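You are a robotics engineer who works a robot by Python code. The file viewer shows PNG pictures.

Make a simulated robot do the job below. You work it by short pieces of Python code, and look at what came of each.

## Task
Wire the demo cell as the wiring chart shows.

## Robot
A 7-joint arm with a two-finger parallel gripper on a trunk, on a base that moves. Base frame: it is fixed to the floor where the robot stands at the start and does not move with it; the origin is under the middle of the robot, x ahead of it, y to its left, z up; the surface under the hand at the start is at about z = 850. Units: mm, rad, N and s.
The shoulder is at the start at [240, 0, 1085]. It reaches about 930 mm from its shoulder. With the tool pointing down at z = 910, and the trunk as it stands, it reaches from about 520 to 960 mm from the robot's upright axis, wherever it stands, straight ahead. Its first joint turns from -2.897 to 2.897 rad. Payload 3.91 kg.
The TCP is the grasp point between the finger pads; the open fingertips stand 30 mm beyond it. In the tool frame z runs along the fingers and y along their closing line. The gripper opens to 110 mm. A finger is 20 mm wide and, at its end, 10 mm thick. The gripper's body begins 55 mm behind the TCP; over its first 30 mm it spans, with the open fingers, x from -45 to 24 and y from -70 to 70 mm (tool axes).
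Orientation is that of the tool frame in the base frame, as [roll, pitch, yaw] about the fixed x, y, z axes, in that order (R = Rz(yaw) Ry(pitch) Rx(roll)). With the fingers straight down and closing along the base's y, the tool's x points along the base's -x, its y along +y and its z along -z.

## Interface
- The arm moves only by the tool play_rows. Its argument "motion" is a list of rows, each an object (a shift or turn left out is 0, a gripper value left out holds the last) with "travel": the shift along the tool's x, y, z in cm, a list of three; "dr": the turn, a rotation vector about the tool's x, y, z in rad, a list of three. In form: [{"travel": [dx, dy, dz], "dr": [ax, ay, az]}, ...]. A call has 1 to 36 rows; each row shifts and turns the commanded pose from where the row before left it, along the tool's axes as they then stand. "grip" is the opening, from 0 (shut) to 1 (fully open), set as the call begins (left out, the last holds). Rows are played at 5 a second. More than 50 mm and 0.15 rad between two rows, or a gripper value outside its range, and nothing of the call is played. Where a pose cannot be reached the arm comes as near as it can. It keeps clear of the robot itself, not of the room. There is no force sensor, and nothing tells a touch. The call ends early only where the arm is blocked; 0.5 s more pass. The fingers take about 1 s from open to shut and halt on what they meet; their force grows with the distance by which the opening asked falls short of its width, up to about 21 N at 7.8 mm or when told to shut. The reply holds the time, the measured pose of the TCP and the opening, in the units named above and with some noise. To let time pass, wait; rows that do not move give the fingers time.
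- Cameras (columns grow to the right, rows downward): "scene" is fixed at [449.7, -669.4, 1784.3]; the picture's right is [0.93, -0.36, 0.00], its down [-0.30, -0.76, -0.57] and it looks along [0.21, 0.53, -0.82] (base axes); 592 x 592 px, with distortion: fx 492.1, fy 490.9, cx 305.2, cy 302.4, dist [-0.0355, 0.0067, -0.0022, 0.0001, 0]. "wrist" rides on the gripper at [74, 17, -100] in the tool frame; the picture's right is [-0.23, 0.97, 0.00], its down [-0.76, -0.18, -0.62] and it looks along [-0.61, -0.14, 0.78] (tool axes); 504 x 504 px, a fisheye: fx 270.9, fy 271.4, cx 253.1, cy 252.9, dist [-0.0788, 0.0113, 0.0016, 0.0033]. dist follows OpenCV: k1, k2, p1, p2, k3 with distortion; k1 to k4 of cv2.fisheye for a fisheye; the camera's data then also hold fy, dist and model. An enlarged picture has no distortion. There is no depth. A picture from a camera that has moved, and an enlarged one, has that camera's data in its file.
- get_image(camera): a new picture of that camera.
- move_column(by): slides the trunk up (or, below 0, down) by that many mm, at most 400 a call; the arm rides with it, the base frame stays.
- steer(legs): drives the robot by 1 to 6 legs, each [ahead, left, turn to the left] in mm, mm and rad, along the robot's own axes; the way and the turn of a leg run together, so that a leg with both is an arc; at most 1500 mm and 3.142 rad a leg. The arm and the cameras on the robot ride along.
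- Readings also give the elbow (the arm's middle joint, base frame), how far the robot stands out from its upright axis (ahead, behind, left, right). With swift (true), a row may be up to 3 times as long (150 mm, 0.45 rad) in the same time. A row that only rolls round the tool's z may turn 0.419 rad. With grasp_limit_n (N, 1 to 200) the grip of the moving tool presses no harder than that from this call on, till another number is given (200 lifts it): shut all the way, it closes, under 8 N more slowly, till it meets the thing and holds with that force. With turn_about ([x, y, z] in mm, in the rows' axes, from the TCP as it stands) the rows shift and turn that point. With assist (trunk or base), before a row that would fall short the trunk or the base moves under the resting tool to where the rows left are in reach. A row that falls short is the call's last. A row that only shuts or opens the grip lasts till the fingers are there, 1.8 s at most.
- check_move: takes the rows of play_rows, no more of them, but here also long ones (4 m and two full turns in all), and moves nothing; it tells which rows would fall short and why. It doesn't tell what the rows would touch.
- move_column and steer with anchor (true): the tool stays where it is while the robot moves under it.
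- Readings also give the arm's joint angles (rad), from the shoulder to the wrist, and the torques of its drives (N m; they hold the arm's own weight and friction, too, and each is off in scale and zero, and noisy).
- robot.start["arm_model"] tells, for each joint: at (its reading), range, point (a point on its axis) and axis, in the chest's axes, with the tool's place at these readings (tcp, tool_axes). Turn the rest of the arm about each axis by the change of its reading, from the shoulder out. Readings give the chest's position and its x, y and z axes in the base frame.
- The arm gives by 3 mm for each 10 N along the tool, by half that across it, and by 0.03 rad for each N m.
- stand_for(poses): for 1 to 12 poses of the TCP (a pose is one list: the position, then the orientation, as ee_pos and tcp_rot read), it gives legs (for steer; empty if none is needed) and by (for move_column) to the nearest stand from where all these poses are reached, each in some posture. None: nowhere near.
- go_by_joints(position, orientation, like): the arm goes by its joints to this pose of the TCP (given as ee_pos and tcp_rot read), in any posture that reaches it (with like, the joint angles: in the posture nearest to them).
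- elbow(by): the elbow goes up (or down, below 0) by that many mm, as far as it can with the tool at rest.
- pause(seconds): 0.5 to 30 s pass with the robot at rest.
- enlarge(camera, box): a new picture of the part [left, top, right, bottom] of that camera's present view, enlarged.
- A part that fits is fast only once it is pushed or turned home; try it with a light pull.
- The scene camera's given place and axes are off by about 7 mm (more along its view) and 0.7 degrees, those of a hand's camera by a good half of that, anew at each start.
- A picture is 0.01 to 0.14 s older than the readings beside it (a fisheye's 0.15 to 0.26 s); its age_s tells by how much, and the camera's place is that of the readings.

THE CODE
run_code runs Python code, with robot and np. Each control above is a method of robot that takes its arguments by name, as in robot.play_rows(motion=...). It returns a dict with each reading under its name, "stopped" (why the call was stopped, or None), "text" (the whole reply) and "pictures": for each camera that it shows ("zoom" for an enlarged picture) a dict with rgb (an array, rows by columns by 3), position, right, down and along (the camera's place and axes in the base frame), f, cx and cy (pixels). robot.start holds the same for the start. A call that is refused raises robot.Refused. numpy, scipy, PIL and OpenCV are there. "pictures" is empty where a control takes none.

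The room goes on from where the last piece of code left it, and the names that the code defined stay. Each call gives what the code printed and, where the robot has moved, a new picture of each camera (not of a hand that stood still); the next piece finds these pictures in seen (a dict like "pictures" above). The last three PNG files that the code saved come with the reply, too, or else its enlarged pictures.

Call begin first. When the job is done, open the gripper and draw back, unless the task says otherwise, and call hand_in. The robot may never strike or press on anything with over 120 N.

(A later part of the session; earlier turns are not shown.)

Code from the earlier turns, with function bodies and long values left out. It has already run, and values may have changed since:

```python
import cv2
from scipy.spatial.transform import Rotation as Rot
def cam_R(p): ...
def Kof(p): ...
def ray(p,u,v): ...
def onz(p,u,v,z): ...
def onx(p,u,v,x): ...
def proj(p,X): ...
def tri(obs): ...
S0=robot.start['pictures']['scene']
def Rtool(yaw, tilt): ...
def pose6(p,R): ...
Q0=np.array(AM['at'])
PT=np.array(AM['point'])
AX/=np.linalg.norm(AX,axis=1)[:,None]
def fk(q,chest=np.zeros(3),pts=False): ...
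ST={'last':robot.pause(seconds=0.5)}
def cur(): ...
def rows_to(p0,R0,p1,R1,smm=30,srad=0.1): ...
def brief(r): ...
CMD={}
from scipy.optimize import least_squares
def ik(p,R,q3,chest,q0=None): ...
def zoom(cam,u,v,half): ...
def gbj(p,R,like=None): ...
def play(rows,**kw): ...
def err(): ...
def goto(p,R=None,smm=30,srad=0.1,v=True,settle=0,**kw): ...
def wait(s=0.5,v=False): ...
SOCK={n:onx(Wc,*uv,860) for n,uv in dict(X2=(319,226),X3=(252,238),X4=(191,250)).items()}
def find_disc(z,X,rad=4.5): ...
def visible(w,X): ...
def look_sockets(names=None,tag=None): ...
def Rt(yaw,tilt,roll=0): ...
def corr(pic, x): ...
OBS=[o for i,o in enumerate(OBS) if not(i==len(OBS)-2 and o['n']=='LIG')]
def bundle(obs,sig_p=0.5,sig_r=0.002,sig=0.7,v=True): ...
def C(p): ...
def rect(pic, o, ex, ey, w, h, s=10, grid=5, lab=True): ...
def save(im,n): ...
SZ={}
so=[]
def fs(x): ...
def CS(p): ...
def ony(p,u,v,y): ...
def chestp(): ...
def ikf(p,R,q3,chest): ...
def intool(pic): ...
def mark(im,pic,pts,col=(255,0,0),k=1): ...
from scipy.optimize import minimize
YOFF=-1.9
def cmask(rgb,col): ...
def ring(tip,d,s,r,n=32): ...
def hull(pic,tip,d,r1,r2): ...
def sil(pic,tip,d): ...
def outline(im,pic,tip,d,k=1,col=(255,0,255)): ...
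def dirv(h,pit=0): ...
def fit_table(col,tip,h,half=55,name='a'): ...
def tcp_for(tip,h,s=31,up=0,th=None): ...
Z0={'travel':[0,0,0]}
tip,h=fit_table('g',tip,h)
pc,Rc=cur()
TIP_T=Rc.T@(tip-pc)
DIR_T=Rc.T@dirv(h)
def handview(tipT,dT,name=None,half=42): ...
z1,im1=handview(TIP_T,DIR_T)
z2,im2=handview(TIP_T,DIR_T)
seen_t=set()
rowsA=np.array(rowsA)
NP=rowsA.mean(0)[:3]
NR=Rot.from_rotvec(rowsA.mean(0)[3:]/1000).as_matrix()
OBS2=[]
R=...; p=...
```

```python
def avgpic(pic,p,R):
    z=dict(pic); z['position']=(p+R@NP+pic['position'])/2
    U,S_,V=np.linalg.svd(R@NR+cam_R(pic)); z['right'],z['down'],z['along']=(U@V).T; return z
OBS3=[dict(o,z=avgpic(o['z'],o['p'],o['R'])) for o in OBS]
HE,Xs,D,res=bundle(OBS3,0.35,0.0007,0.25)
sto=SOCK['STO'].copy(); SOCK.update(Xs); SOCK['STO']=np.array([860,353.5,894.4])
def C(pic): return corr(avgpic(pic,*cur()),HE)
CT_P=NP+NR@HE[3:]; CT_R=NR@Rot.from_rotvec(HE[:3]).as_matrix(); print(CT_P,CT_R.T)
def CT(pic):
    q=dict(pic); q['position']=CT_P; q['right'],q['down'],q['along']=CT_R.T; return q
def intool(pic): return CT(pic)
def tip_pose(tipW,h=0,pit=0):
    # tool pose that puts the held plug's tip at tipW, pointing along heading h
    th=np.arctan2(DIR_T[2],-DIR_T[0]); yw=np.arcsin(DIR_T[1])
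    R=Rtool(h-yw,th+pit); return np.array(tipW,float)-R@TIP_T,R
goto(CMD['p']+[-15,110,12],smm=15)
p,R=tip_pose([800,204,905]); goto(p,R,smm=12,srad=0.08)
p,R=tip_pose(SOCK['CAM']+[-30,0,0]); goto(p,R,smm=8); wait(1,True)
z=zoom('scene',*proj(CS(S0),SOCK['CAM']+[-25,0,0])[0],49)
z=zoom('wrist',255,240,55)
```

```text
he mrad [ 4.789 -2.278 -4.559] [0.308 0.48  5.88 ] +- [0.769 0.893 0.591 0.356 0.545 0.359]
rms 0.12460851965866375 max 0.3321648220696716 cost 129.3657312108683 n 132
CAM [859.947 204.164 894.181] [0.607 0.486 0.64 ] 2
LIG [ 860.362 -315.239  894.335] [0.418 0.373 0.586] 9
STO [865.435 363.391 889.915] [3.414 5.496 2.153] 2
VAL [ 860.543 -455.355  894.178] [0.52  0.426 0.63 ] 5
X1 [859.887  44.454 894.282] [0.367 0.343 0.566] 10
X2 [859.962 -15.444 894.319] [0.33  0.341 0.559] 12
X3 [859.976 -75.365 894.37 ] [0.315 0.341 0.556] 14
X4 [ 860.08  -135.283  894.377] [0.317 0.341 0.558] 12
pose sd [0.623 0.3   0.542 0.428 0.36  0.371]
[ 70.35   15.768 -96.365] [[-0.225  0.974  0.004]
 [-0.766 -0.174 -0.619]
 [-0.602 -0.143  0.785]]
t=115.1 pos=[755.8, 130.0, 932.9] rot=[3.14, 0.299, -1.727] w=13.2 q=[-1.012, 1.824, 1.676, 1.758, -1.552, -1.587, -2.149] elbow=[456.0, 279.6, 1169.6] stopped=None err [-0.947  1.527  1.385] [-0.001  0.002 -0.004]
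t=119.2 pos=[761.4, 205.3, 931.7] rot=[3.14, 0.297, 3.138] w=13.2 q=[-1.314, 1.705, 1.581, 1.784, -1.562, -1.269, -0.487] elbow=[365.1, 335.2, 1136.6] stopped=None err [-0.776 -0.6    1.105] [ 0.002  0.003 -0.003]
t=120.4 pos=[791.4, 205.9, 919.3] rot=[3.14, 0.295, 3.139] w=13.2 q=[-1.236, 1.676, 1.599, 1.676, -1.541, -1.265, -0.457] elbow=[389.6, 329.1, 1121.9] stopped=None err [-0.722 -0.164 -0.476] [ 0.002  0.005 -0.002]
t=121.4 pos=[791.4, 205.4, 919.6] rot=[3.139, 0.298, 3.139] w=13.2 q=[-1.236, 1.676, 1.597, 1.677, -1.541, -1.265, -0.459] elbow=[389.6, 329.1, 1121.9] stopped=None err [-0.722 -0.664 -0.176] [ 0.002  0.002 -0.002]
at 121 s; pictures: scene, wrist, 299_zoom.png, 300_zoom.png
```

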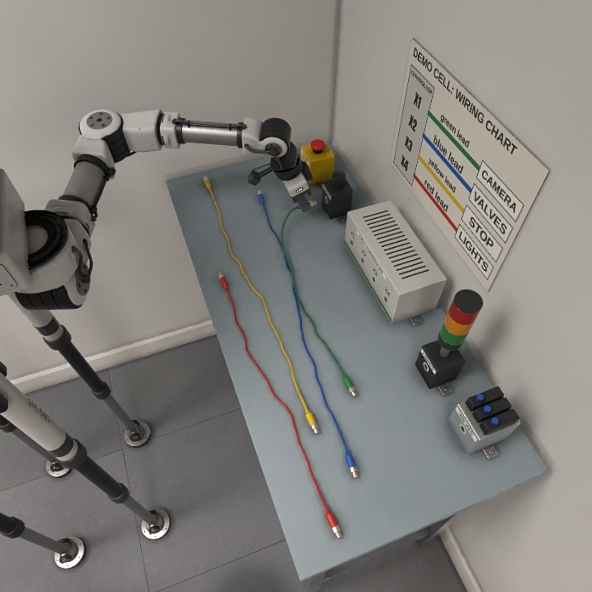

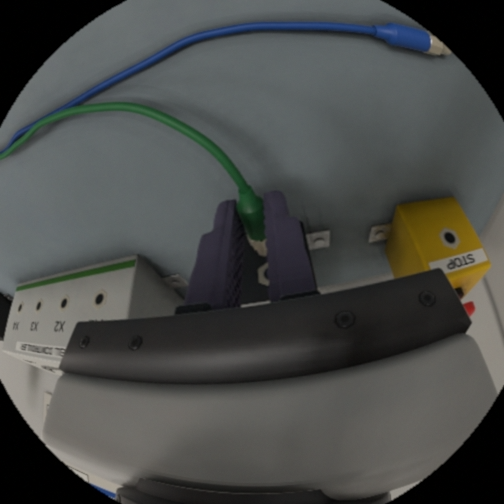

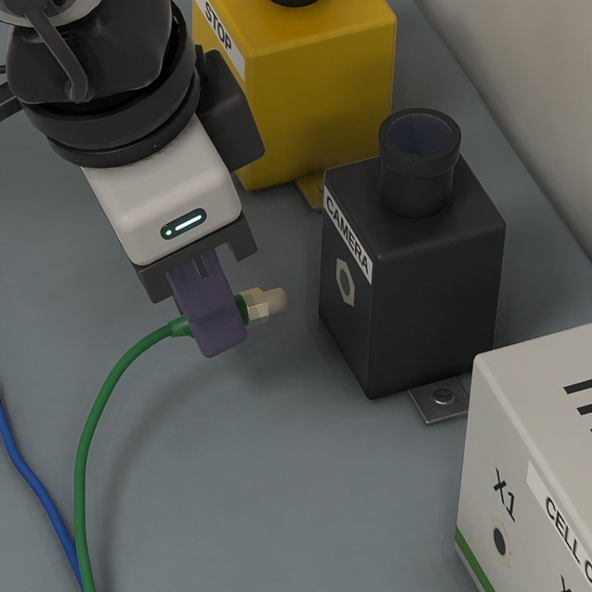

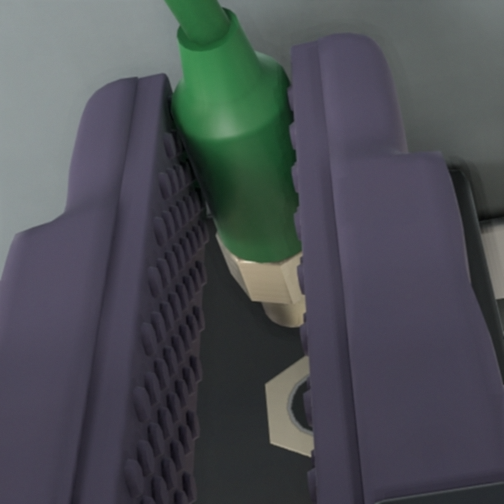

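```python
def fmask(rgb):
    h=cv2.cvtColor(cv2.GaussianBlur(rgb,(0,0),1),cv2.COLOR_RGB2HSV); return (h[...,0]>118)&(h[...,0]<150)&(h[...,1]>30)&(h[...,1]<105)
def dT(pit,yaw=0): return np.array([-np.cos(pit)*np.cos(yaw),np.sin(yaw),np.sin(pit)*np.cos(yaw)])
def soft(rgb,col):
    f=rgb.astype(np.float32)+4; s=f.sum(2); r,g,b=[f[...,i]/s for i in range(3)]
    v={'g':g-(r+b)/2,'b':b-r,'y':(r+g)/2-b,'r':r-(g+b)/2}[col]
    m=cmask(rgb,col); hi=np.median(v[m]); lo=np.median(v[~cv2.dilate(m.astype(np.uint8),np.ones((9,9))).astype(bool)])
    return np.clip((v-lo)/(hi-lo),0,1)
def fit_hand(z,col,tip0,pit0,free_depth=True):
    M=np.clip((soft(z['rgb'],col)-0.3)/0.4,0,1); F=fmask(z['rgb'])
    ax=proj(z,[tip0,tip0-52*dT(pit0)]); yy,xx=np.mgrid[:M.shape[0],:M.shape[1]]
    right=(xx-ax[0,0])*(ax[1,1]-ax[0,1])-(yy-ax[0,1])*(ax[1,0]-ax[0,0])<0
    W=1.0-(cv2.dilate((F&right).astype(np.uint8),np.ones((9,9)))>0)
    ppm=z['f']/((tip0-z['position'])@z['along']); c0=tip0-31*dT(pit0)
    def cost(x):
        d=dT(x[3]/30); S=sil(z,x[:3]+31*d,d); return (W*S*(1-2*M)).sum()/ppm**2
    x0=np.r_[c0,pit0*30]
    for it in range(2):
        s=minimize(cost,x0,method='Nelder-Mead',options=dict(initial_simplex=np.vstack([x0,x0+np.eye(4)*.7]),xatol=.02,fatol=.02)); x0=s.x
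    d=dT(s.x[3]/30); print('in hand: s31',s.x[:3],'pitch %.3f'%(s.x[3]/30),'tip',s.x[:3]+31*d,'%.1f'%s.fun); return s.x[:3]+31*d,d
def sockmodel(S,ey=np.array([0,1.,0]),ez=np.array([0,0,1.])):
    t=np.arange(6)*np.pi/3; u=np.linspace(0,2*np.pi,40,endpoint=False)
    return [S+11*(np.outer(np.sin(t),ey)+np.outer(np.cos(t),ez)),S+5.6*(np.outer(np.sin(u),ey)+np.outer(np.cos(u),ez))]
def draw(im,pic,polys,k=1,col=(0,255,255)):
    for P in polys: cv2.polylines(im,[np.round(((proj(pic,P)+.5)*k-.5)*16).astype(np.int32)],True,col,1,cv2.LINE_AA,4)
    return im
def up(z,k): return cv2.resize(z['rgb'],None,fx=k,fy=k,interpolation=cv2.INTER_CUBIC)
def toolpose(zw):
    # tool pose in the base frame from an averaged, corrected wrist picture
    R=cam_R(zw)@CT_R.T; return zw['position']-R@CT_P,R
zr=zoom('wrist',250,222,42); zt=CT(zr)
t1,d1=fit_hand(zt,'g',TIP_T,0.3); print('prior',TIP_T)
t2,d2=fit_hand(CT(z1),'g',TIP_T,0.3)
ima=outline(up(zt,1.5),zt,t1,d1,1.5)
zr=zoom('wrist',258,255,42); zw=C(zr); pt,Rt_=toolpose(zw); print(pt,CMD['p'],'tip in base',pt+Rt_@t1,Rt_@d1)
imb=draw(outline(up(zw,1.5),CT(zr),t1,d1,1.5),zw,sockmodel(SOCK['CAM']),1.5)
save(np.hstack([ima,imb]),'a')
zs=CS(zoom('scene',*proj(CS(S0),SOCK['CAM']+[-25,0,0])[0],25))
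save(draw(outline(up(zs,1.6),zs,pt+Rt_@t1,Rt_@d1,1.6),zs,sockmodel(SOCK['CAM']),1.6),'b')
```

```text
in hand: s31 [-3.259 -1.048 30.159] pitch 0.282 tip [-33.033  -1.048  38.79 ] -419.2
prior [-28.571  -1.9    35.63 ]
in hand: s31 [-3.25  -1.077 30.198] pitch 0.263 tip [-33.18   -1.077  38.272] -456.1
[791.253 205.339 920.081] [792.122 206.064 919.776] tip in base [834.203 204.251 892.675] [ 1.    -0.002  0.015]
at 121 s; pictures: a.png, b.png
```

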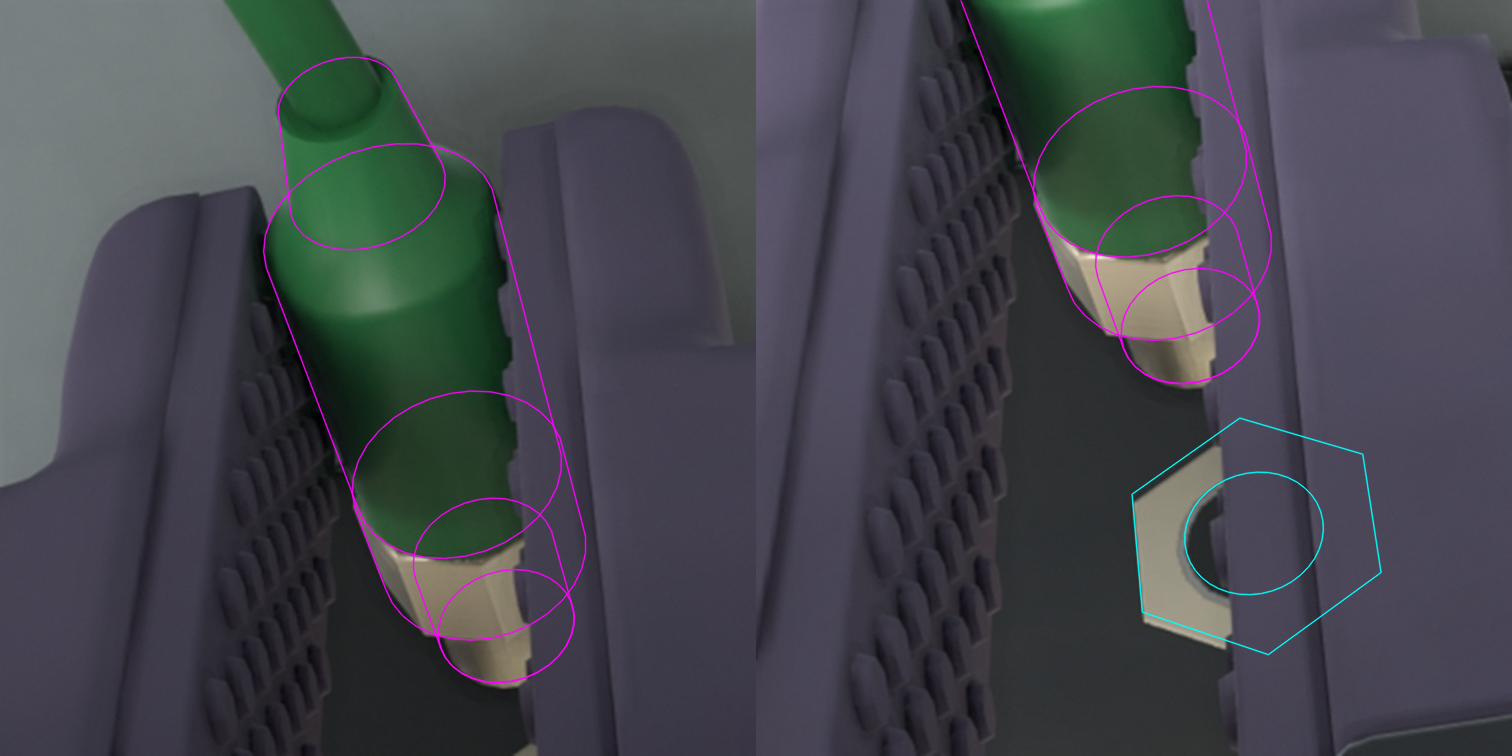

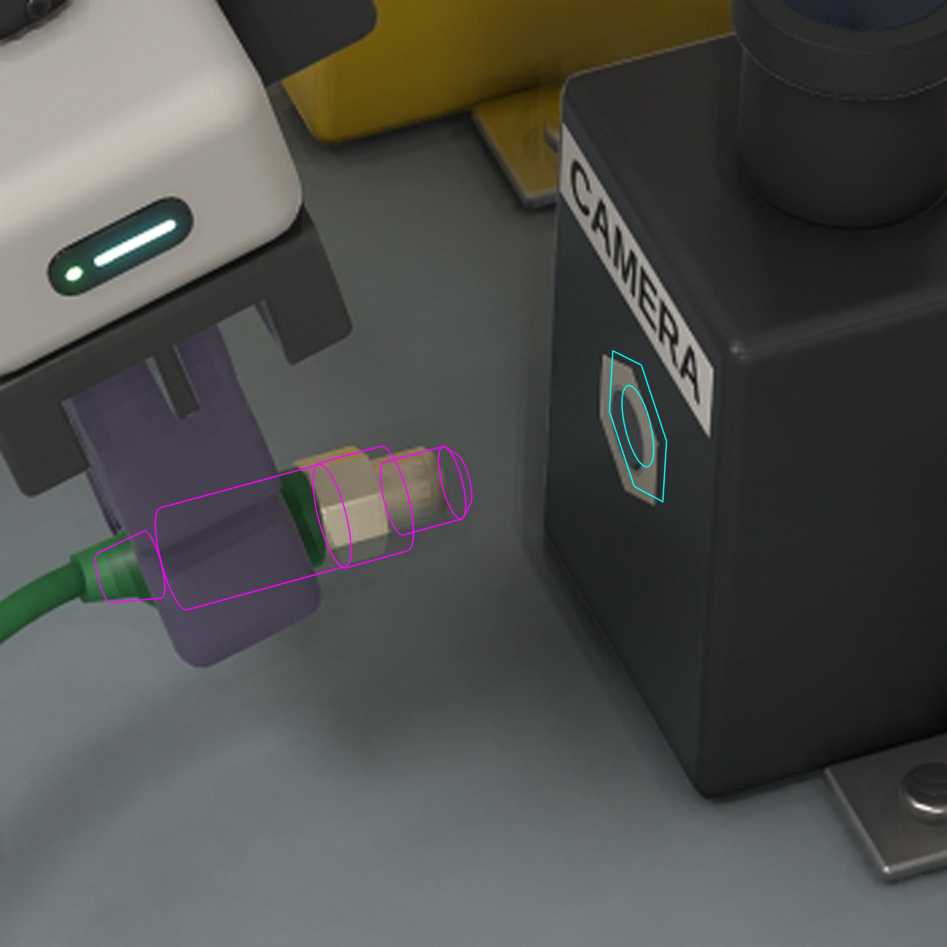

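```python
so2=[(z,uv,SOCK[n]) for (z,uv,X),n in zip(so[:7],['X2','X3','X4','X1','CAM','LIG','VAL'])]+so[7:]
def fs(x): return np.r_[np.ravel([(proj(corr(z,x),X)[0]-uv)/(0.7 if i<7 else 4) for i,(z,uv,X) in enumerate(so2)]),x[:3]/0.012,x[3:]/8]
SE=least_squares(fs,np.zeros(6),method='lm',x_scale='jac').x; print(SE,fs(SE)[:-6].reshape(-1,2).T)
print('STO',onx(CS(SZ['STO']),*(np.array([244,248])+(np.array([121,190])+.5)/3-.5),860))
from scipy.ndimage import map_coordinates
def densify(P,step=0.4,closed=True):
    P=np.array(P); Q=np.vstack([P,P[:1]]) if closed else P; out=[];tan=[]
    for a,b in zip(Q[:-1],Q[1:]):
        n=max(1,int(np.linalg.norm(b-a)/step))
        for t in (np.arange(n)+.5)/n: out.append(a+(b-a)*t);tan.append((b-a)/np.linalg.norm(b-a))
    return np.array(out),np.array(tan)
def edge_shift(pic,polys,ok=None,rng=16,sg=1.2):
    g=cv2.GaussianBlur(pic['rgb'].astype(np.float32),(0,0),sg); g=np.sqrt(g+10)
    gx=cv2.Sobel(g,cv2.CV_32F,1,0)/8;gy=cv2.Sobel(g,cv2.CV_32F,0,1)/8
    U=[];N=[]
    for P in polys:
        X,T_=densify(P); u=proj(pic,X); t=proj(pic,X+0.05*T_)-u; t/=np.linalg.norm(t,axis=1)[:,None]; U.append(u);N.append(np.c_[-t[:,1],t[:,0]])
    U=np.vstack(U);N=np.vstack(N)
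    if ok is not None:
        ok_=ok.astype(np.float32)[...,None]; gx=gx*ok_;gy=gy*ok_
    def sc(s):
        c=[U[:,1]+s[1],U[:,0]+s[0]]
        v=np.array([map_coordinates(gx[...,k],c,order=1)*N[:,0]+map_coordinates(gy[...,k],c,order=1)*N[:,1] for k in range(3)])
        return -np.sqrt(np.linalg.norm(v,axis=0)).sum()
    grid=[(a,b) for a in np.arange(-rng,rng+.1,1.5) for b in np.arange(-rng,rng+.1,1.5)]
    s0=np.array(min(grid,key=sc)); s=minimize(sc,s0,method='Nelder-Mead',options=dict(initial_simplex=np.vstack([s0,s0+np.eye(2)*.7]),xatol=.02,fatol=.01))
    return s.x
def plugmask(pic,tip,d):
    m=np.zeros(pic['rgb'].shape[:2],np.uint8)
    for a,b in [((-1,5.5),(10,5.5)),((9,8),(45,8))]: cv2.fillConvexPoly(m,np.round(hull(pic,tip,d,a,b)).astype(np.int32),1)
    return m>0
def sock_in_wrist(S,tipT,dT_,name=None):
    zr=zoom('wrist',258,252,42); zw=C(zr); zt=CT(zr); pt,Rt_=toolpose(zw)
    # free window between the fingers (tool frame), less the plug
    win=np.zeros((504,504),np.uint8); wd=ST['last']['grip_width']/2
    poly=proj(zt,[[-10,-1-wd+.8,30],[-10,-1-wd+.8,-25],[10,-1+wd-1.2,-25],[10,-1+wd-1.2,30]])
    poly=np.vstack([poly,2*poly[3]-poly[2],2*poly[0]-poly[1]]); cv2.fillPoly(win,[np.round(poly).astype(np.int32)],1)
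    ok=(win>0)&~plugmask(zt,tipT,dT_)
    s=edge_shift(zw,sockmodel(S),ok,24); uv=proj(zw,S)[0]+s; S2=onx(zw,*uv,S[0])
    im=up(zw,1.5); im=draw(outline(im,zt,tipT,dT_,1.5),zw,sockmodel(S2),1.5)
    cv2.polylines(im,[np.round(poly*1.5).astype(np.int32)],True,(255,255,0),1)
    if name: save(im,name)
    tipW=pt+Rt_@tipT; print('socket seen at',S2,'tip at',tipW,'dir',Rt_@dT_,'socket-tip',S2-tipW,'| tool est-cmd',pt-CMD['p'])
    return S2,tipW,Rt_@dT_,zw,im
TIP_T=t1+(CT_P-t1)/np.linalg.norm(CT_P-t1)*2.5; DIR_T=dT(0.285); print(TIP_T)
p,R=tip_pose(SOCK['CAM']+[-10,0,0]); goto(p,R,smm=4); wait(1,True)
S2,tipW,dW,zw,ima=sock_in_wrist(SOCK['CAM'],TIP_T,DIR_T,'a')
zs=CS(zoom('scene',*proj(CS(S0),SOCK['CAM']+[-25,0,0])[0],49))
s=edge_shift(zs,sockmodel(S2),None,8); print('scene shift',s); zs['cx']+=s[0];zs['cy']+=s[1]
def crop(im,c,hw,hh,k):
    c=(np.array(c)*k).astype(int); return im[max(0,c[1]-hh):c[1]+hh,max(0,c[0]-hw):c[0]+hw]
c=proj(zs,SOCK['CAM']+[-25,0,0])[0]
save(np.vstack([crop(up(zs,5),c,500,250,5),crop(draw(outline(up(zs,5),zs,tipW,dW,5),zs,sockmodel(S2),5),c,500,250,5)]),'b')
```

```text
[ 0.009  0.009 -0.008  0.971 -1.641 17.728] [[ 0.079 -0.042  0.003  0.134  0.147 -0.367 -0.053  1.318  0.691 -1.089]
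 [ 0.261 -0.301 -0.116  0.515 -0.317 -0.091 -0.359  1.54   0.448  0.292]]
STO [860.    354.679 893.353]
[-31.522  -0.802  36.813]
t=122.7 pos=[807.8, 205.4, 920.6] rot=[3.135, 0.287, 3.137] w=13.2 q=[-1.183, 1.689, 1.606, 1.604, -1.564, -1.272, -0.433] elbow=[410.7, 317.6, 1128.0] stopped=None err [-1.546  0.433 -0.047] [ 0.006 -0.002 -0.003]
t=123.7 pos=[807.5, 205.4, 920.3] rot=[3.135, 0.287, 3.137] w=13.2 q=[-1.185, 1.688, 1.606, 1.606, -1.562, -1.271, -0.435] elbow=[408.9, 315.5, 1129.1] stopped=None err [-1.846  0.433 -0.347] [ 0.006 -0.002 -0.003]
socket seen at [859.947 204.114 893.6  ] tip at [848.751 204.017 894.371] dir [ 1.    -0.002  0.003] socket-tip [11.196  0.097 -0.771] | tool est-cmd [-1.276 -0.206  0.068]
scene shift [-0.312 -0.824]
at 124 s; pictures: scene, wrist, a.png, b.png
```

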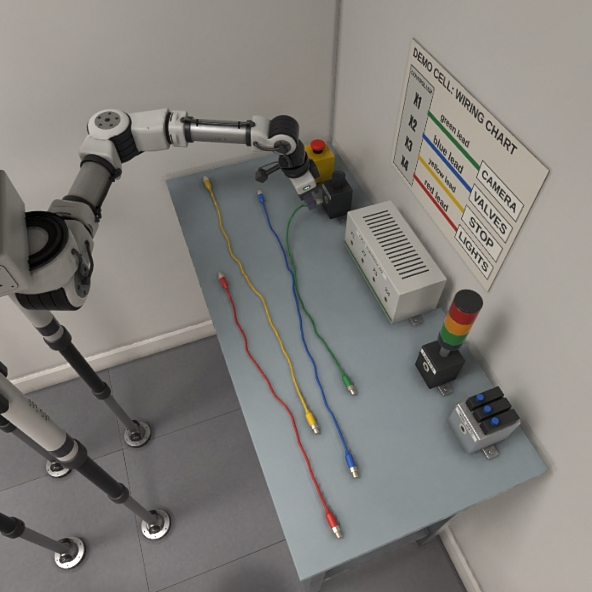

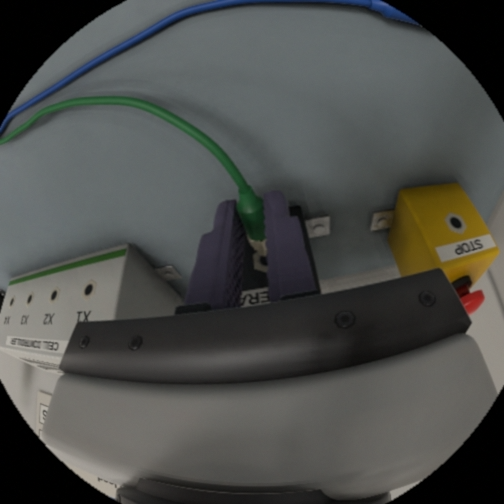

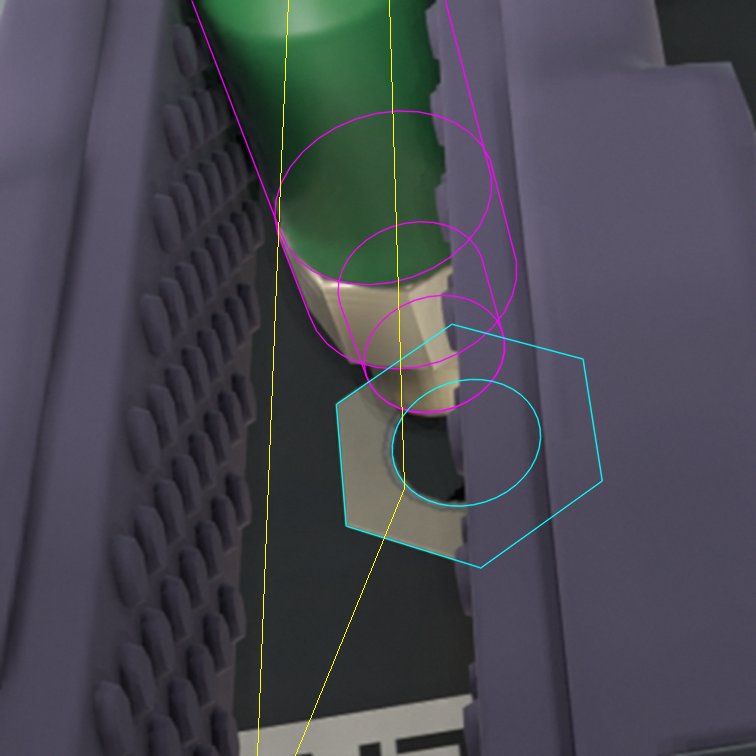

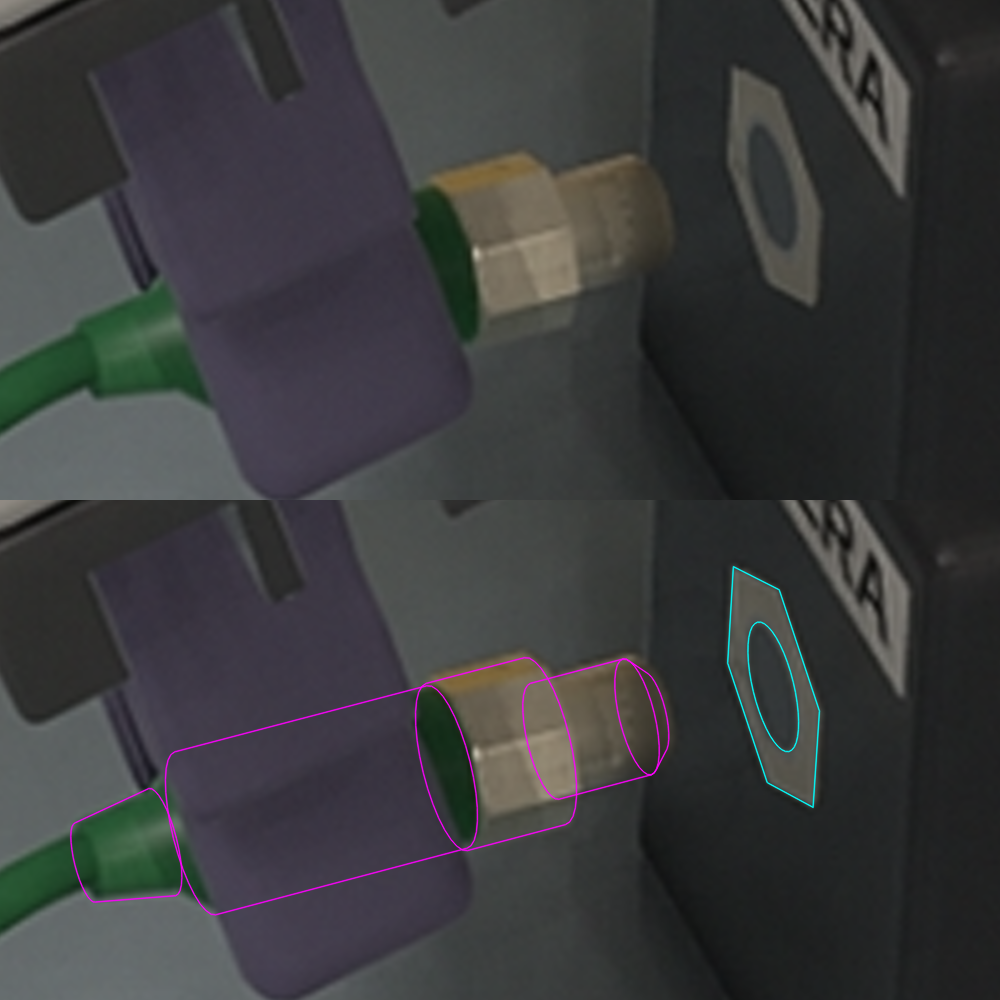

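```python
def sock_in_wrist(S,tipT,dT_,name=None):
    zr=zoom('wrist',258,252,42); zw=C(zr); zt=CT(zr); pt,Rt_=toolpose(zw)
    win=np.zeros((504,504),np.uint8); wd=ST['last']['grip_width']/2
    a=proj(zt,[[-10,-1-wd+.4,30],[-10,-1-wd+.4,-30],[10,-1+wd+.9,30],[10,-1+wd+.9,-10]])
    xl=np.polyfit(a[:2,1],a[:2,0],1);xr=np.polyfit(a[2:,1],a[2:,0],1)
    poly=np.array([[np.polyval(xl,0),0],[np.polyval(xl,503),503],[np.polyval(xr,503),503],[np.polyval(xr,0),0]]); cv2.fillPoly(win,[np.round(poly).astype(np.int32)],1)
    ok=(win>0)&~plugmask(zt,tipT,dT_)
    s=edge_shift(zw,sockmodel(S),ok,24); uv=proj(zw,S)[0]+s; S2=onx(zw,*uv,S[0])
    im=up(zw,1.5); im=draw(outline(im,zt,tipT,dT_,1.5),zw,sockmodel(S2),1.5)
    cv2.polylines(im,[np.round(poly*1.5).astype(np.int32)],True,(255,255,0),1)
    if name: save(im,name)
    tipW=pt+Rt_@tipT; print('socket seen at',S2,'tip at',tipW,'dir',Rt_@dT_,'socket-tip',S2-tipW,'| tool est-cmd',pt-CMD['p'])
    return S2,tipW,Rt_@dT_,zw,im
def sceneview(n,S2=None,tipW=None,dW=None):
    zs=CS(zoom('scene',*proj(CS(S0),SOCK[n]+[-25,0,0])[0],49)); c=proj(zs,SOCK[n]+[-22,0,0])[0]
    im=up(zs,4)
    if S2 is not None:
        s=edge_shift(zs,sockmodel(S2),None,4); zs['cx']+=s[0];zs['cy']+=s[1]
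        return np.vstack([crop(im,c,378,189,4),crop(draw(outline(im.copy(),zs,tipW,dW,4),zs,sockmodel(S2),4),c,378,189,4)])
    return crop(im,c,378,378,4)
def check(n,name='a'):
    S2,tipW,dW,zw,ima=sock_in_wrist(SOCK[n],TIP_T,DIR_T); imb=sceneview(n,S2,tipW,dW)
    save(np.hstack([ima,cv2.resize(imb,(756,756))]),name); print('torques',ST['last']['joint torques']); return S2-tipW
goto(CMD['p']+[8,0.1,-0.7],smm=2); wait(1,True); dlt=check('CAM','a')
```

```text
t=124.9 pos=[815.5, 205.0, 919.9] rot=[3.135, 0.287, 3.137] w=13.2 q=[-1.164, 1.684, 1.606, 1.576, -1.562, -1.274, -0.424] elbow=[416.5, 314.0, 1126.7] stopped=None err [-1.846 -0.067 -0.047] [ 0.006 -0.002 -0.003]
t=125.9 pos=[815.3, 205.1, 919.9] rot=[3.135, 0.287, 3.137] w=13.2 q=[-1.164, 1.684, 1.606, 1.576, -1.562, -1.274, -0.426] elbow=[416.5, 314.0, 1126.7] stopped=None err [-2.046  0.033 -0.047] [ 0.006 -0.002 -0.003]
socket seen at [859.947 204.841 893.324] tip at [856.048 204.597 894.01 ] dir [ 1.    -0.002  0.003] socket-tip [ 3.898  0.244 -0.686] | tool est-cmd [-1.965  0.293  0.428]
torques [-0.41, 22.2, -10.54, -0.33, 0.02, 0.15, 0.09]
at 126 s; pictures: scene, wrist, a.png
```

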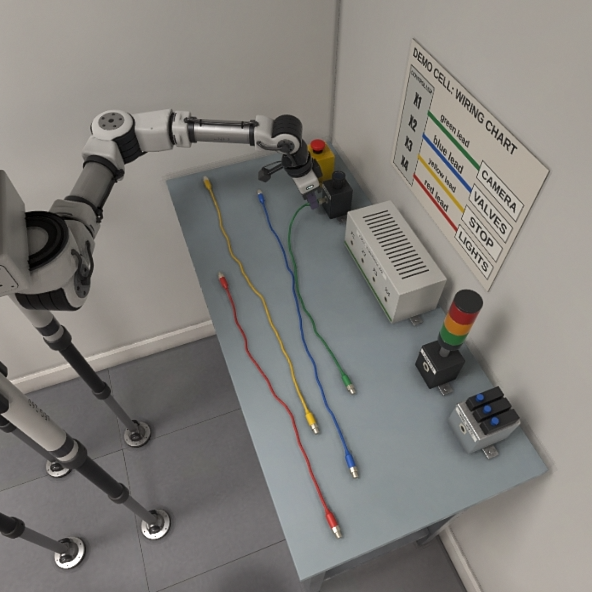

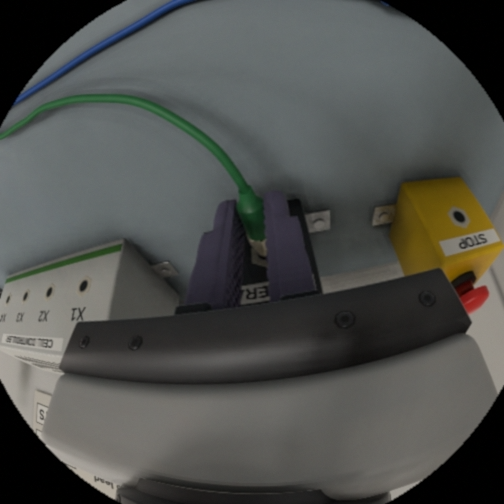

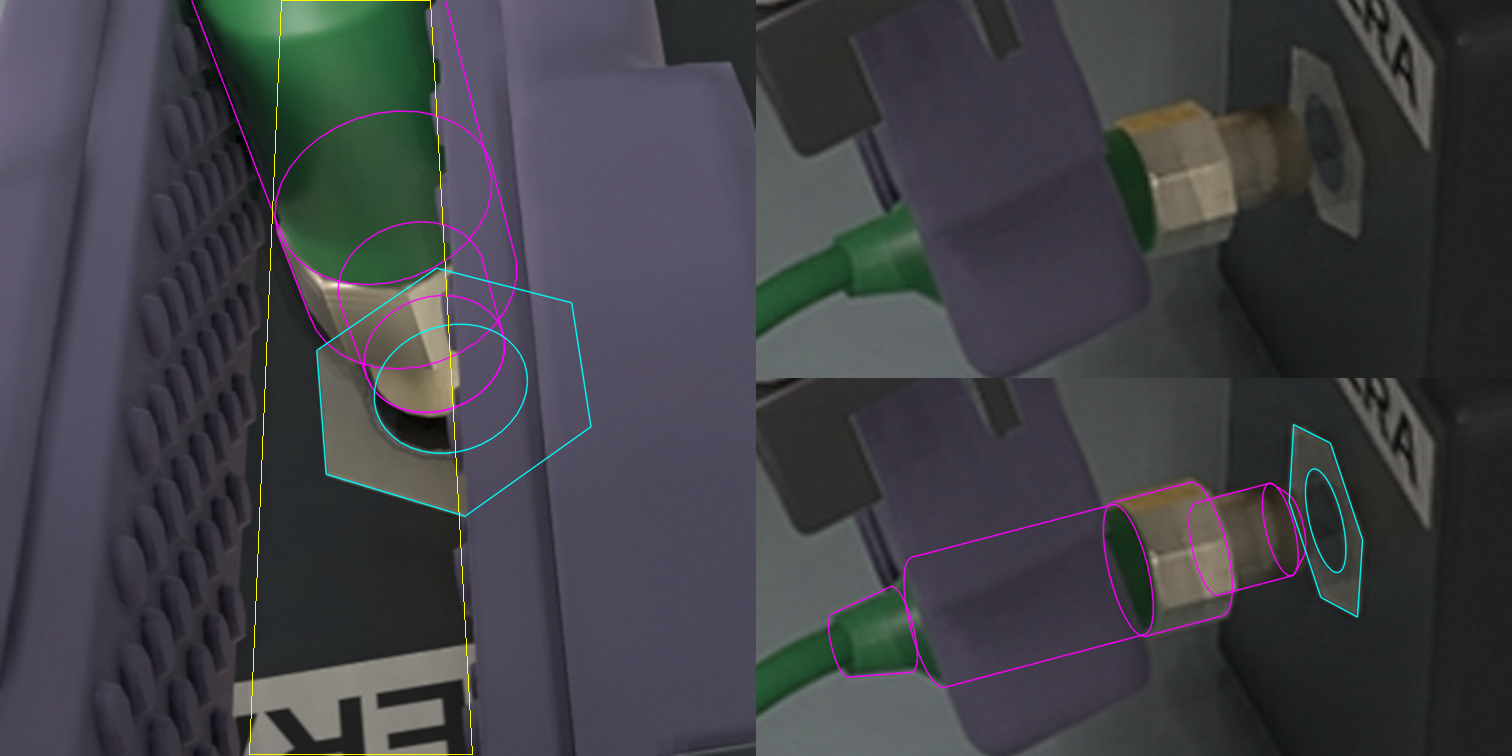

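```python
goto(CMD['p']+[1.5,0.2,-0.7],smm=2,v=False); goto(CMD['p']+[6.5,0,0],smm=1.5); wait(1,True); dlt=check('CAM','a')
```

```text
t=127.7 pos=[823.8, 204.2, 919.9] rot=[3.137, 0.279, 3.137] w=13.2 q=[-1.14, 1.679, 1.604, 1.536, -1.567, -1.285, -0.408] elbow=[420.1, 308.7, 1123.7] stopped=None err [-1.546 -1.067  0.653] [ 0.004  0.006 -0.003]
t=128.7 pos=[823.9, 204.2, 919.9] rot=[3.137, 0.279, 3.137] w=13.2 q=[-1.14, 1.679, 1.604, 1.538, -1.567, -1.285, -0.408] elbow=[420.1, 308.7, 1123.7] stopped=None err [-1.446 -1.067  0.653] [ 0.004  0.006 -0.003]
socket seen at [859.947 203.863 895.017] tip at [864.85  203.315 893.591] dir [ 1.    -0.003 -0.006] socket-tip [-4.903  0.548  1.425] | tool est-cmd [-0.93  -1.128  1.064]
torques [0.28, 22.66, -10.86, -0.75, 0.68, 1.05, 0.05]
at 129 s; pictures: scene, wrist, a.png
```

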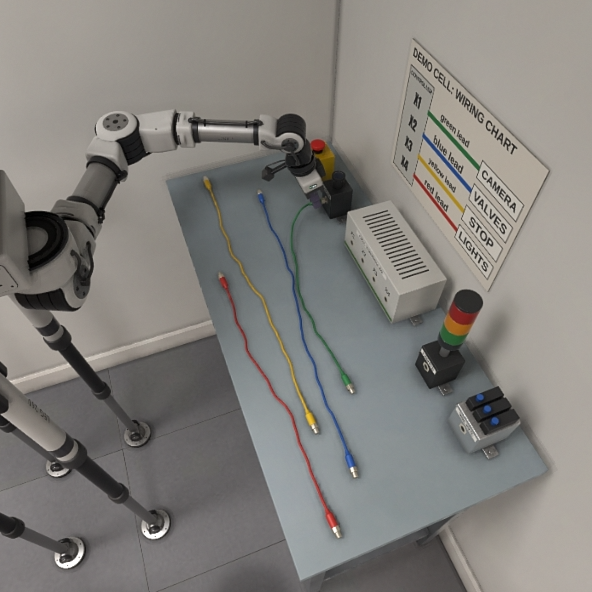

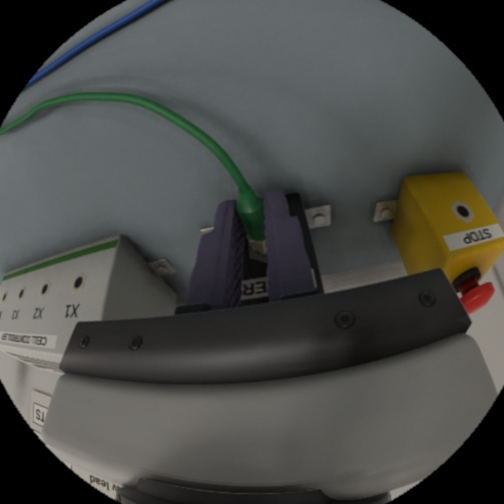

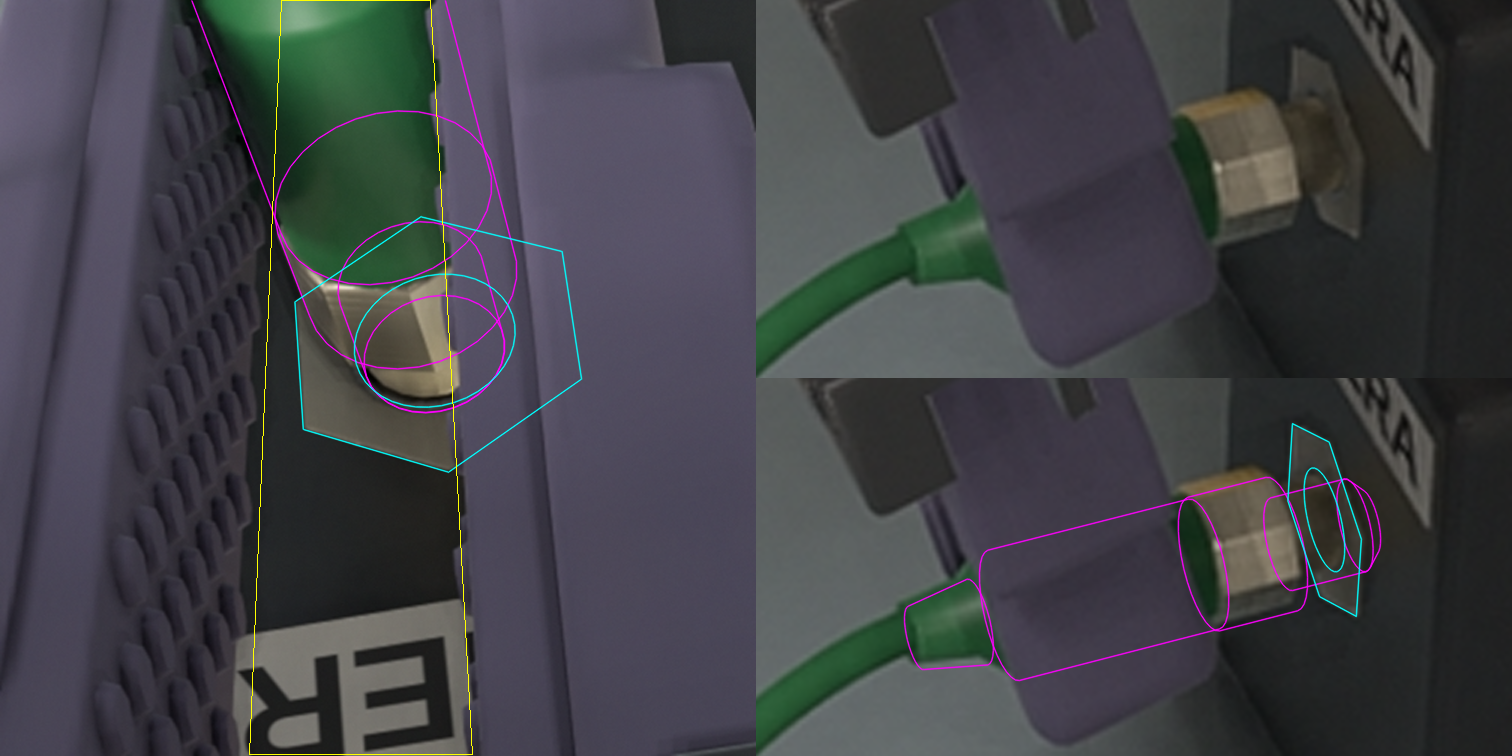

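```python
def jac(q,point):
    R=np.eye(3);t=np.zeros(3);J=[];ch=chestp()
    for i in range(7):
        o=R@PT[i]+t+ch;a=R@AX[i];J.append(np.cross(a,(point-o)/1000))
        Ri=Rot.from_rotvec(AX[i]*(q[i]-Q0[i])).as_matrix(); ti=PT[i]-Ri@PT[i]; t=R@ti+t;R=R@Ri
    return np.array(J)
def torq(n=3):
    T_=[wait(0.5)['joint torques'] for i in range(n)]; return np.mean(T_,0)
def force(t,t0):
    p,R=cur(); J=jac(np.array(ST['last']['joint angles']),p+R@TIP_T); W=np.array([.5,.3,.4,.5,1.5,1.5,1])
    return np.linalg.lstsq(J*W[:,None],(t-t0)*W,rcond=None)[0]
T0=np.array([-0.41,22.2,-10.54,-0.33,0.02,0.15,0.09])
print(force(torq(),T0))
for i in range(3):
    goto(CMD['p']+[2,0,0],smm=1,v=False); t=torq(); print(CMD['p'],err(),t,'F',force(t,T0))
dlt=check('CAM','a')
```

```text
[ 4.804  0.401 -0.428]
[827.346 205.267 919.247] (array([-2.846,  0.233,  1.553]), array([ 0.004,  0.006, -0.003])) [  0.67   22.19  -10.74   -0.82    0.787   1.38    0.067] F [ 7.159  0.568 -2.007]
[829.346 205.267 919.247] (array([-4.546, -0.167,  1.153]), array([ 0.003,  0.01 , -0.006])) [  1.06   22.617 -11.443  -1.26    1.387   1.98    0.03 ] F [10.646  1.385 -1.912]
[831.346 205.267 919.247] (array([-2.946, -0.867,  0.953]), array([ 0.004,  0.011, -0.002])) [  0.947  22.71  -11.537  -1.233   1.213   1.847   0.017] F [ 9.582  1.155 -1.366]
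socket seen at [859.947 204.54  894.665] tip at [868.885 204.165 893.344] dir [ 1.    -0.003 -0.01 ] socket-tip [-8.938  0.374  1.321] | tool est-cmd [-2.792 -0.29   0.972]
torques [0.87, 22.69, -11.35, -1.09, 1.18, 1.83, 0.04]
at 137 s; pictures: scene, wrist, a.png
```

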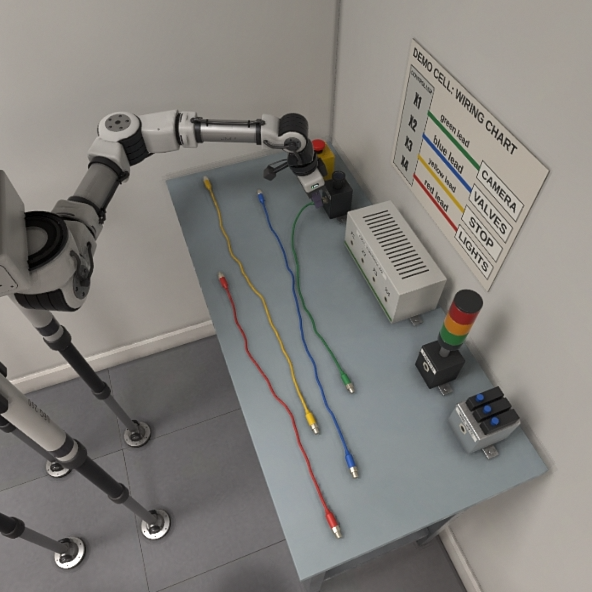

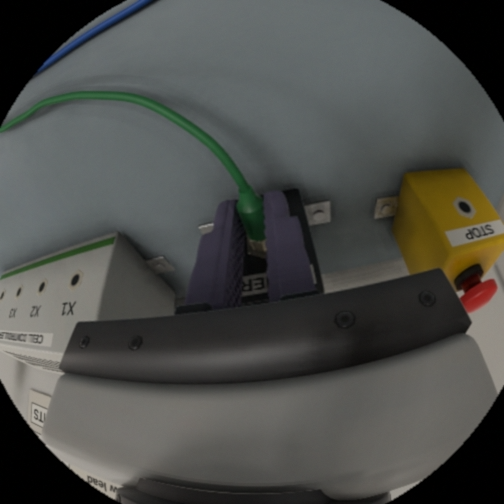

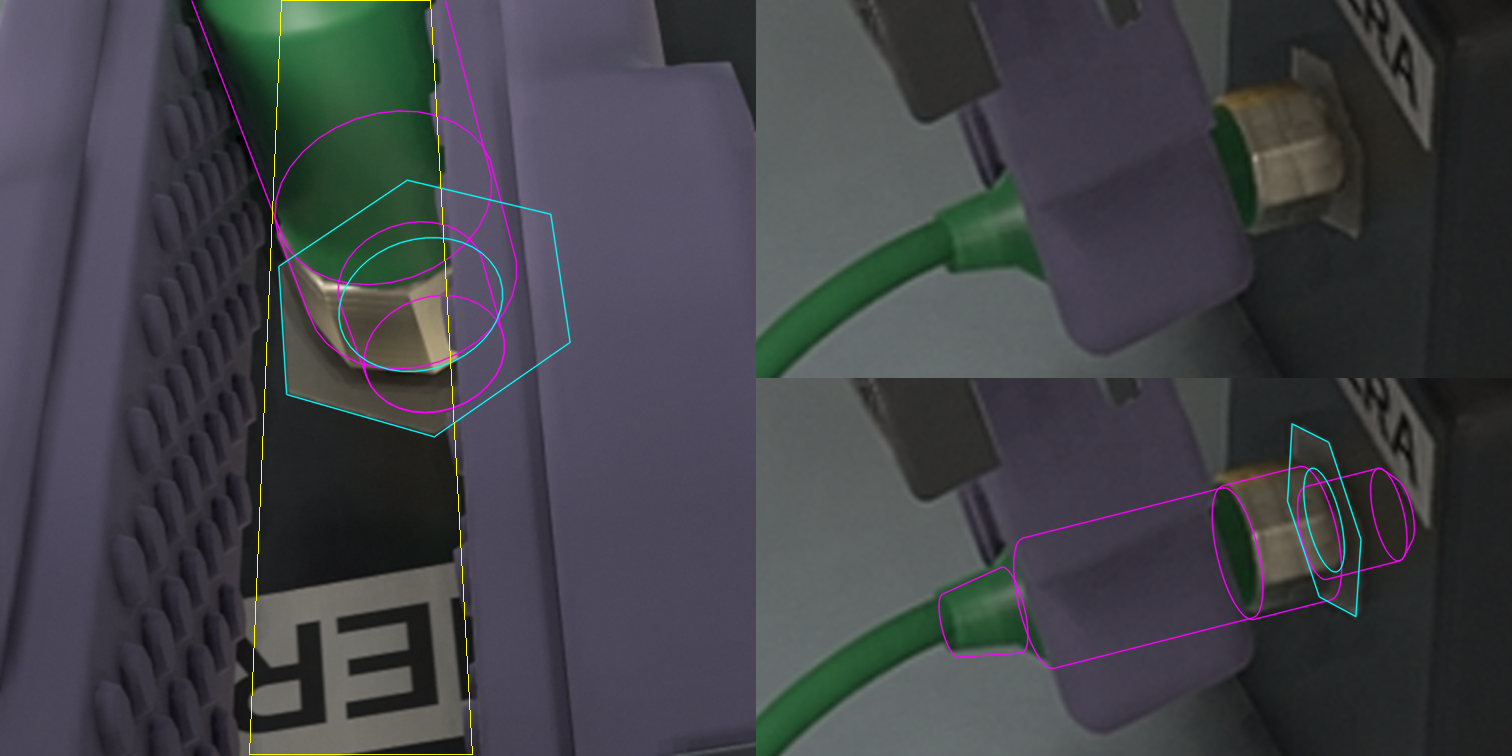

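```python
for i in range(6):
    goto(CMD['p']+[1,0,0],smm=1,v=False); t=torq(2); F=force(t,T0); print(CMD['p'],cur()[0],'F',F)
    if F[0]>18: break
dlt=check('CAM','a')
```

```text
[832.346 205.267 919.247] [828.9 205.4 920. ] F [ 9.324  0.507 -1.223]
[833.346 205.267 919.247] [830.6 206.1 919.4] F [ 9.4    0.504 -1.441]
[834.346 205.267 919.247] [831.  206.1 919.4] F [12.127  0.327 -1.526]
[835.346 205.267 919.247] [831.5 205.2 921. ] F [16.5    1.707 -1.293]
[836.346 205.267 919.247] [831.7 205.3 921.1] F [20.401  3.089 -0.758]
socket seen at [859.947 205.045 895.844] tip at [871.725 204.626 893.734] dir [ 1.    -0.003 -0.02 ] socket-tip [-11.778   0.419   2.11 ] | tool est-cmd [-4.689  0.167  1.753]
torques [2.24, 24.1, -13.88, -2.54, 2.81, 3.87, 0.03]
at 144 s; pictures: scene, wrist, a.png
```

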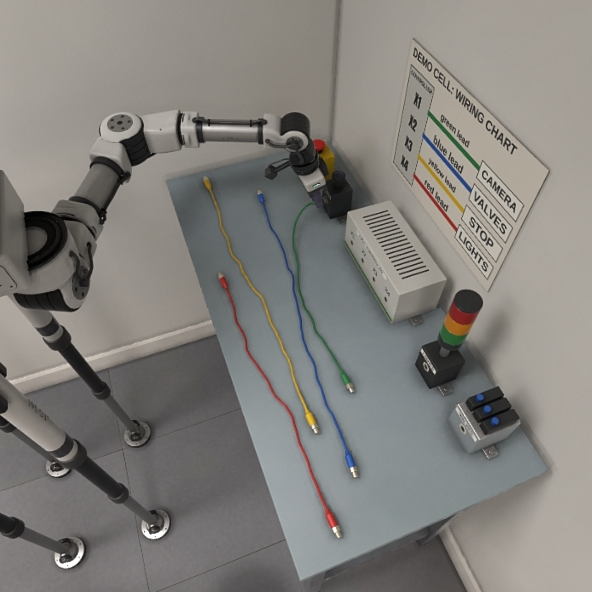

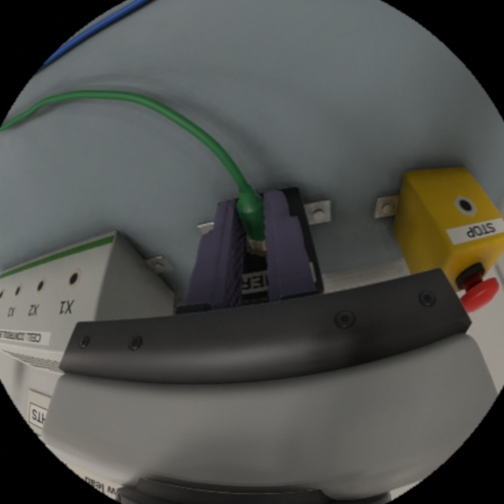

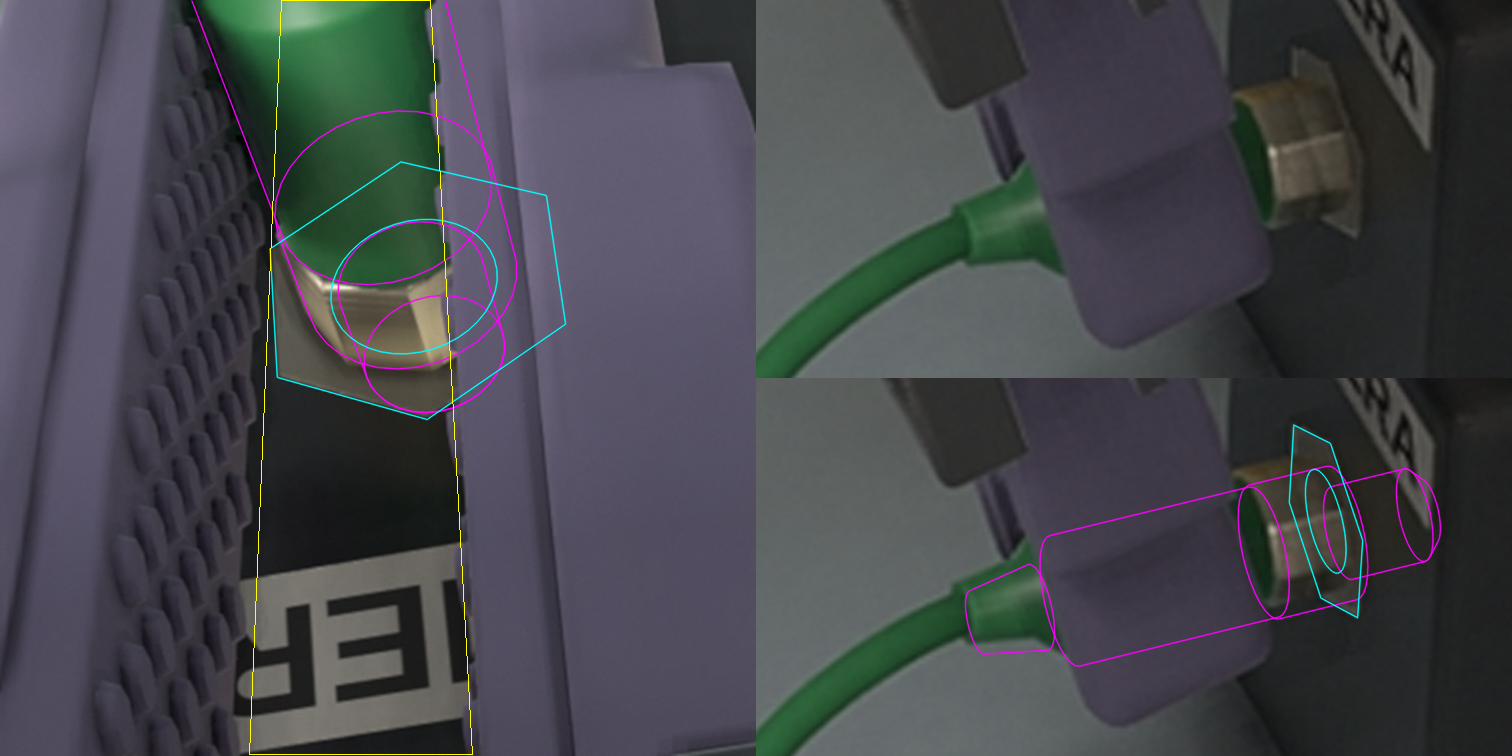

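```python
for i in range(8):
    goto(CMD['p']+[-1,0,0],smm=1,v=False); t=torq(2); F=force(t,T0); print(CMD['p'],cur()[0],'F',F)
    if F[0]<-4.5: break
dlt=check('CAM','a')
```

```text
[835.346 205.267 919.247] [831.6 205.2 921. ] F [16.801  1.813 -0.949]
[834.346 205.267 919.247] [831.6 205.2 920.9] F [14.188  1.94  -1.126]
[833.346 205.267 919.247] [831.4 205.2 920.7] F [ 8.323  0.944 -1.028]
[832.346 205.267 919.247] [831.4 205.2 920.7] F [ 8.407  0.968 -1.105]
[831.346 205.267 919.247] [831.3 205.2 920.5] F [ 3.272  0.172 -1.942]
[830.346 205.267 919.247] [831.3 205.2 920.5] F [ 2.829  0.162 -1.451]
[829.346 205.267 919.247] [830.2 204.4 920.3] F [ 0.016 -0.112  0.08 ]
[828.346 205.267 919.247] [830.1 204.4 920.2] F [-2.676 -0.136 -0.139]
socket seen at [859.947 203.716 894.442] tip at [870.412 203.446 893.381] dir [ 1.    -0.002  0.002] socket-tip [-10.465   0.27    1.061] | tool est-cmd [ 1.407 -0.994  0.509]
torques [-0.89, 22.52, -9.53, 0.13, -0.26, -0.35, 0.05]
at 155 s; pictures: scene, wrist, a.png
```

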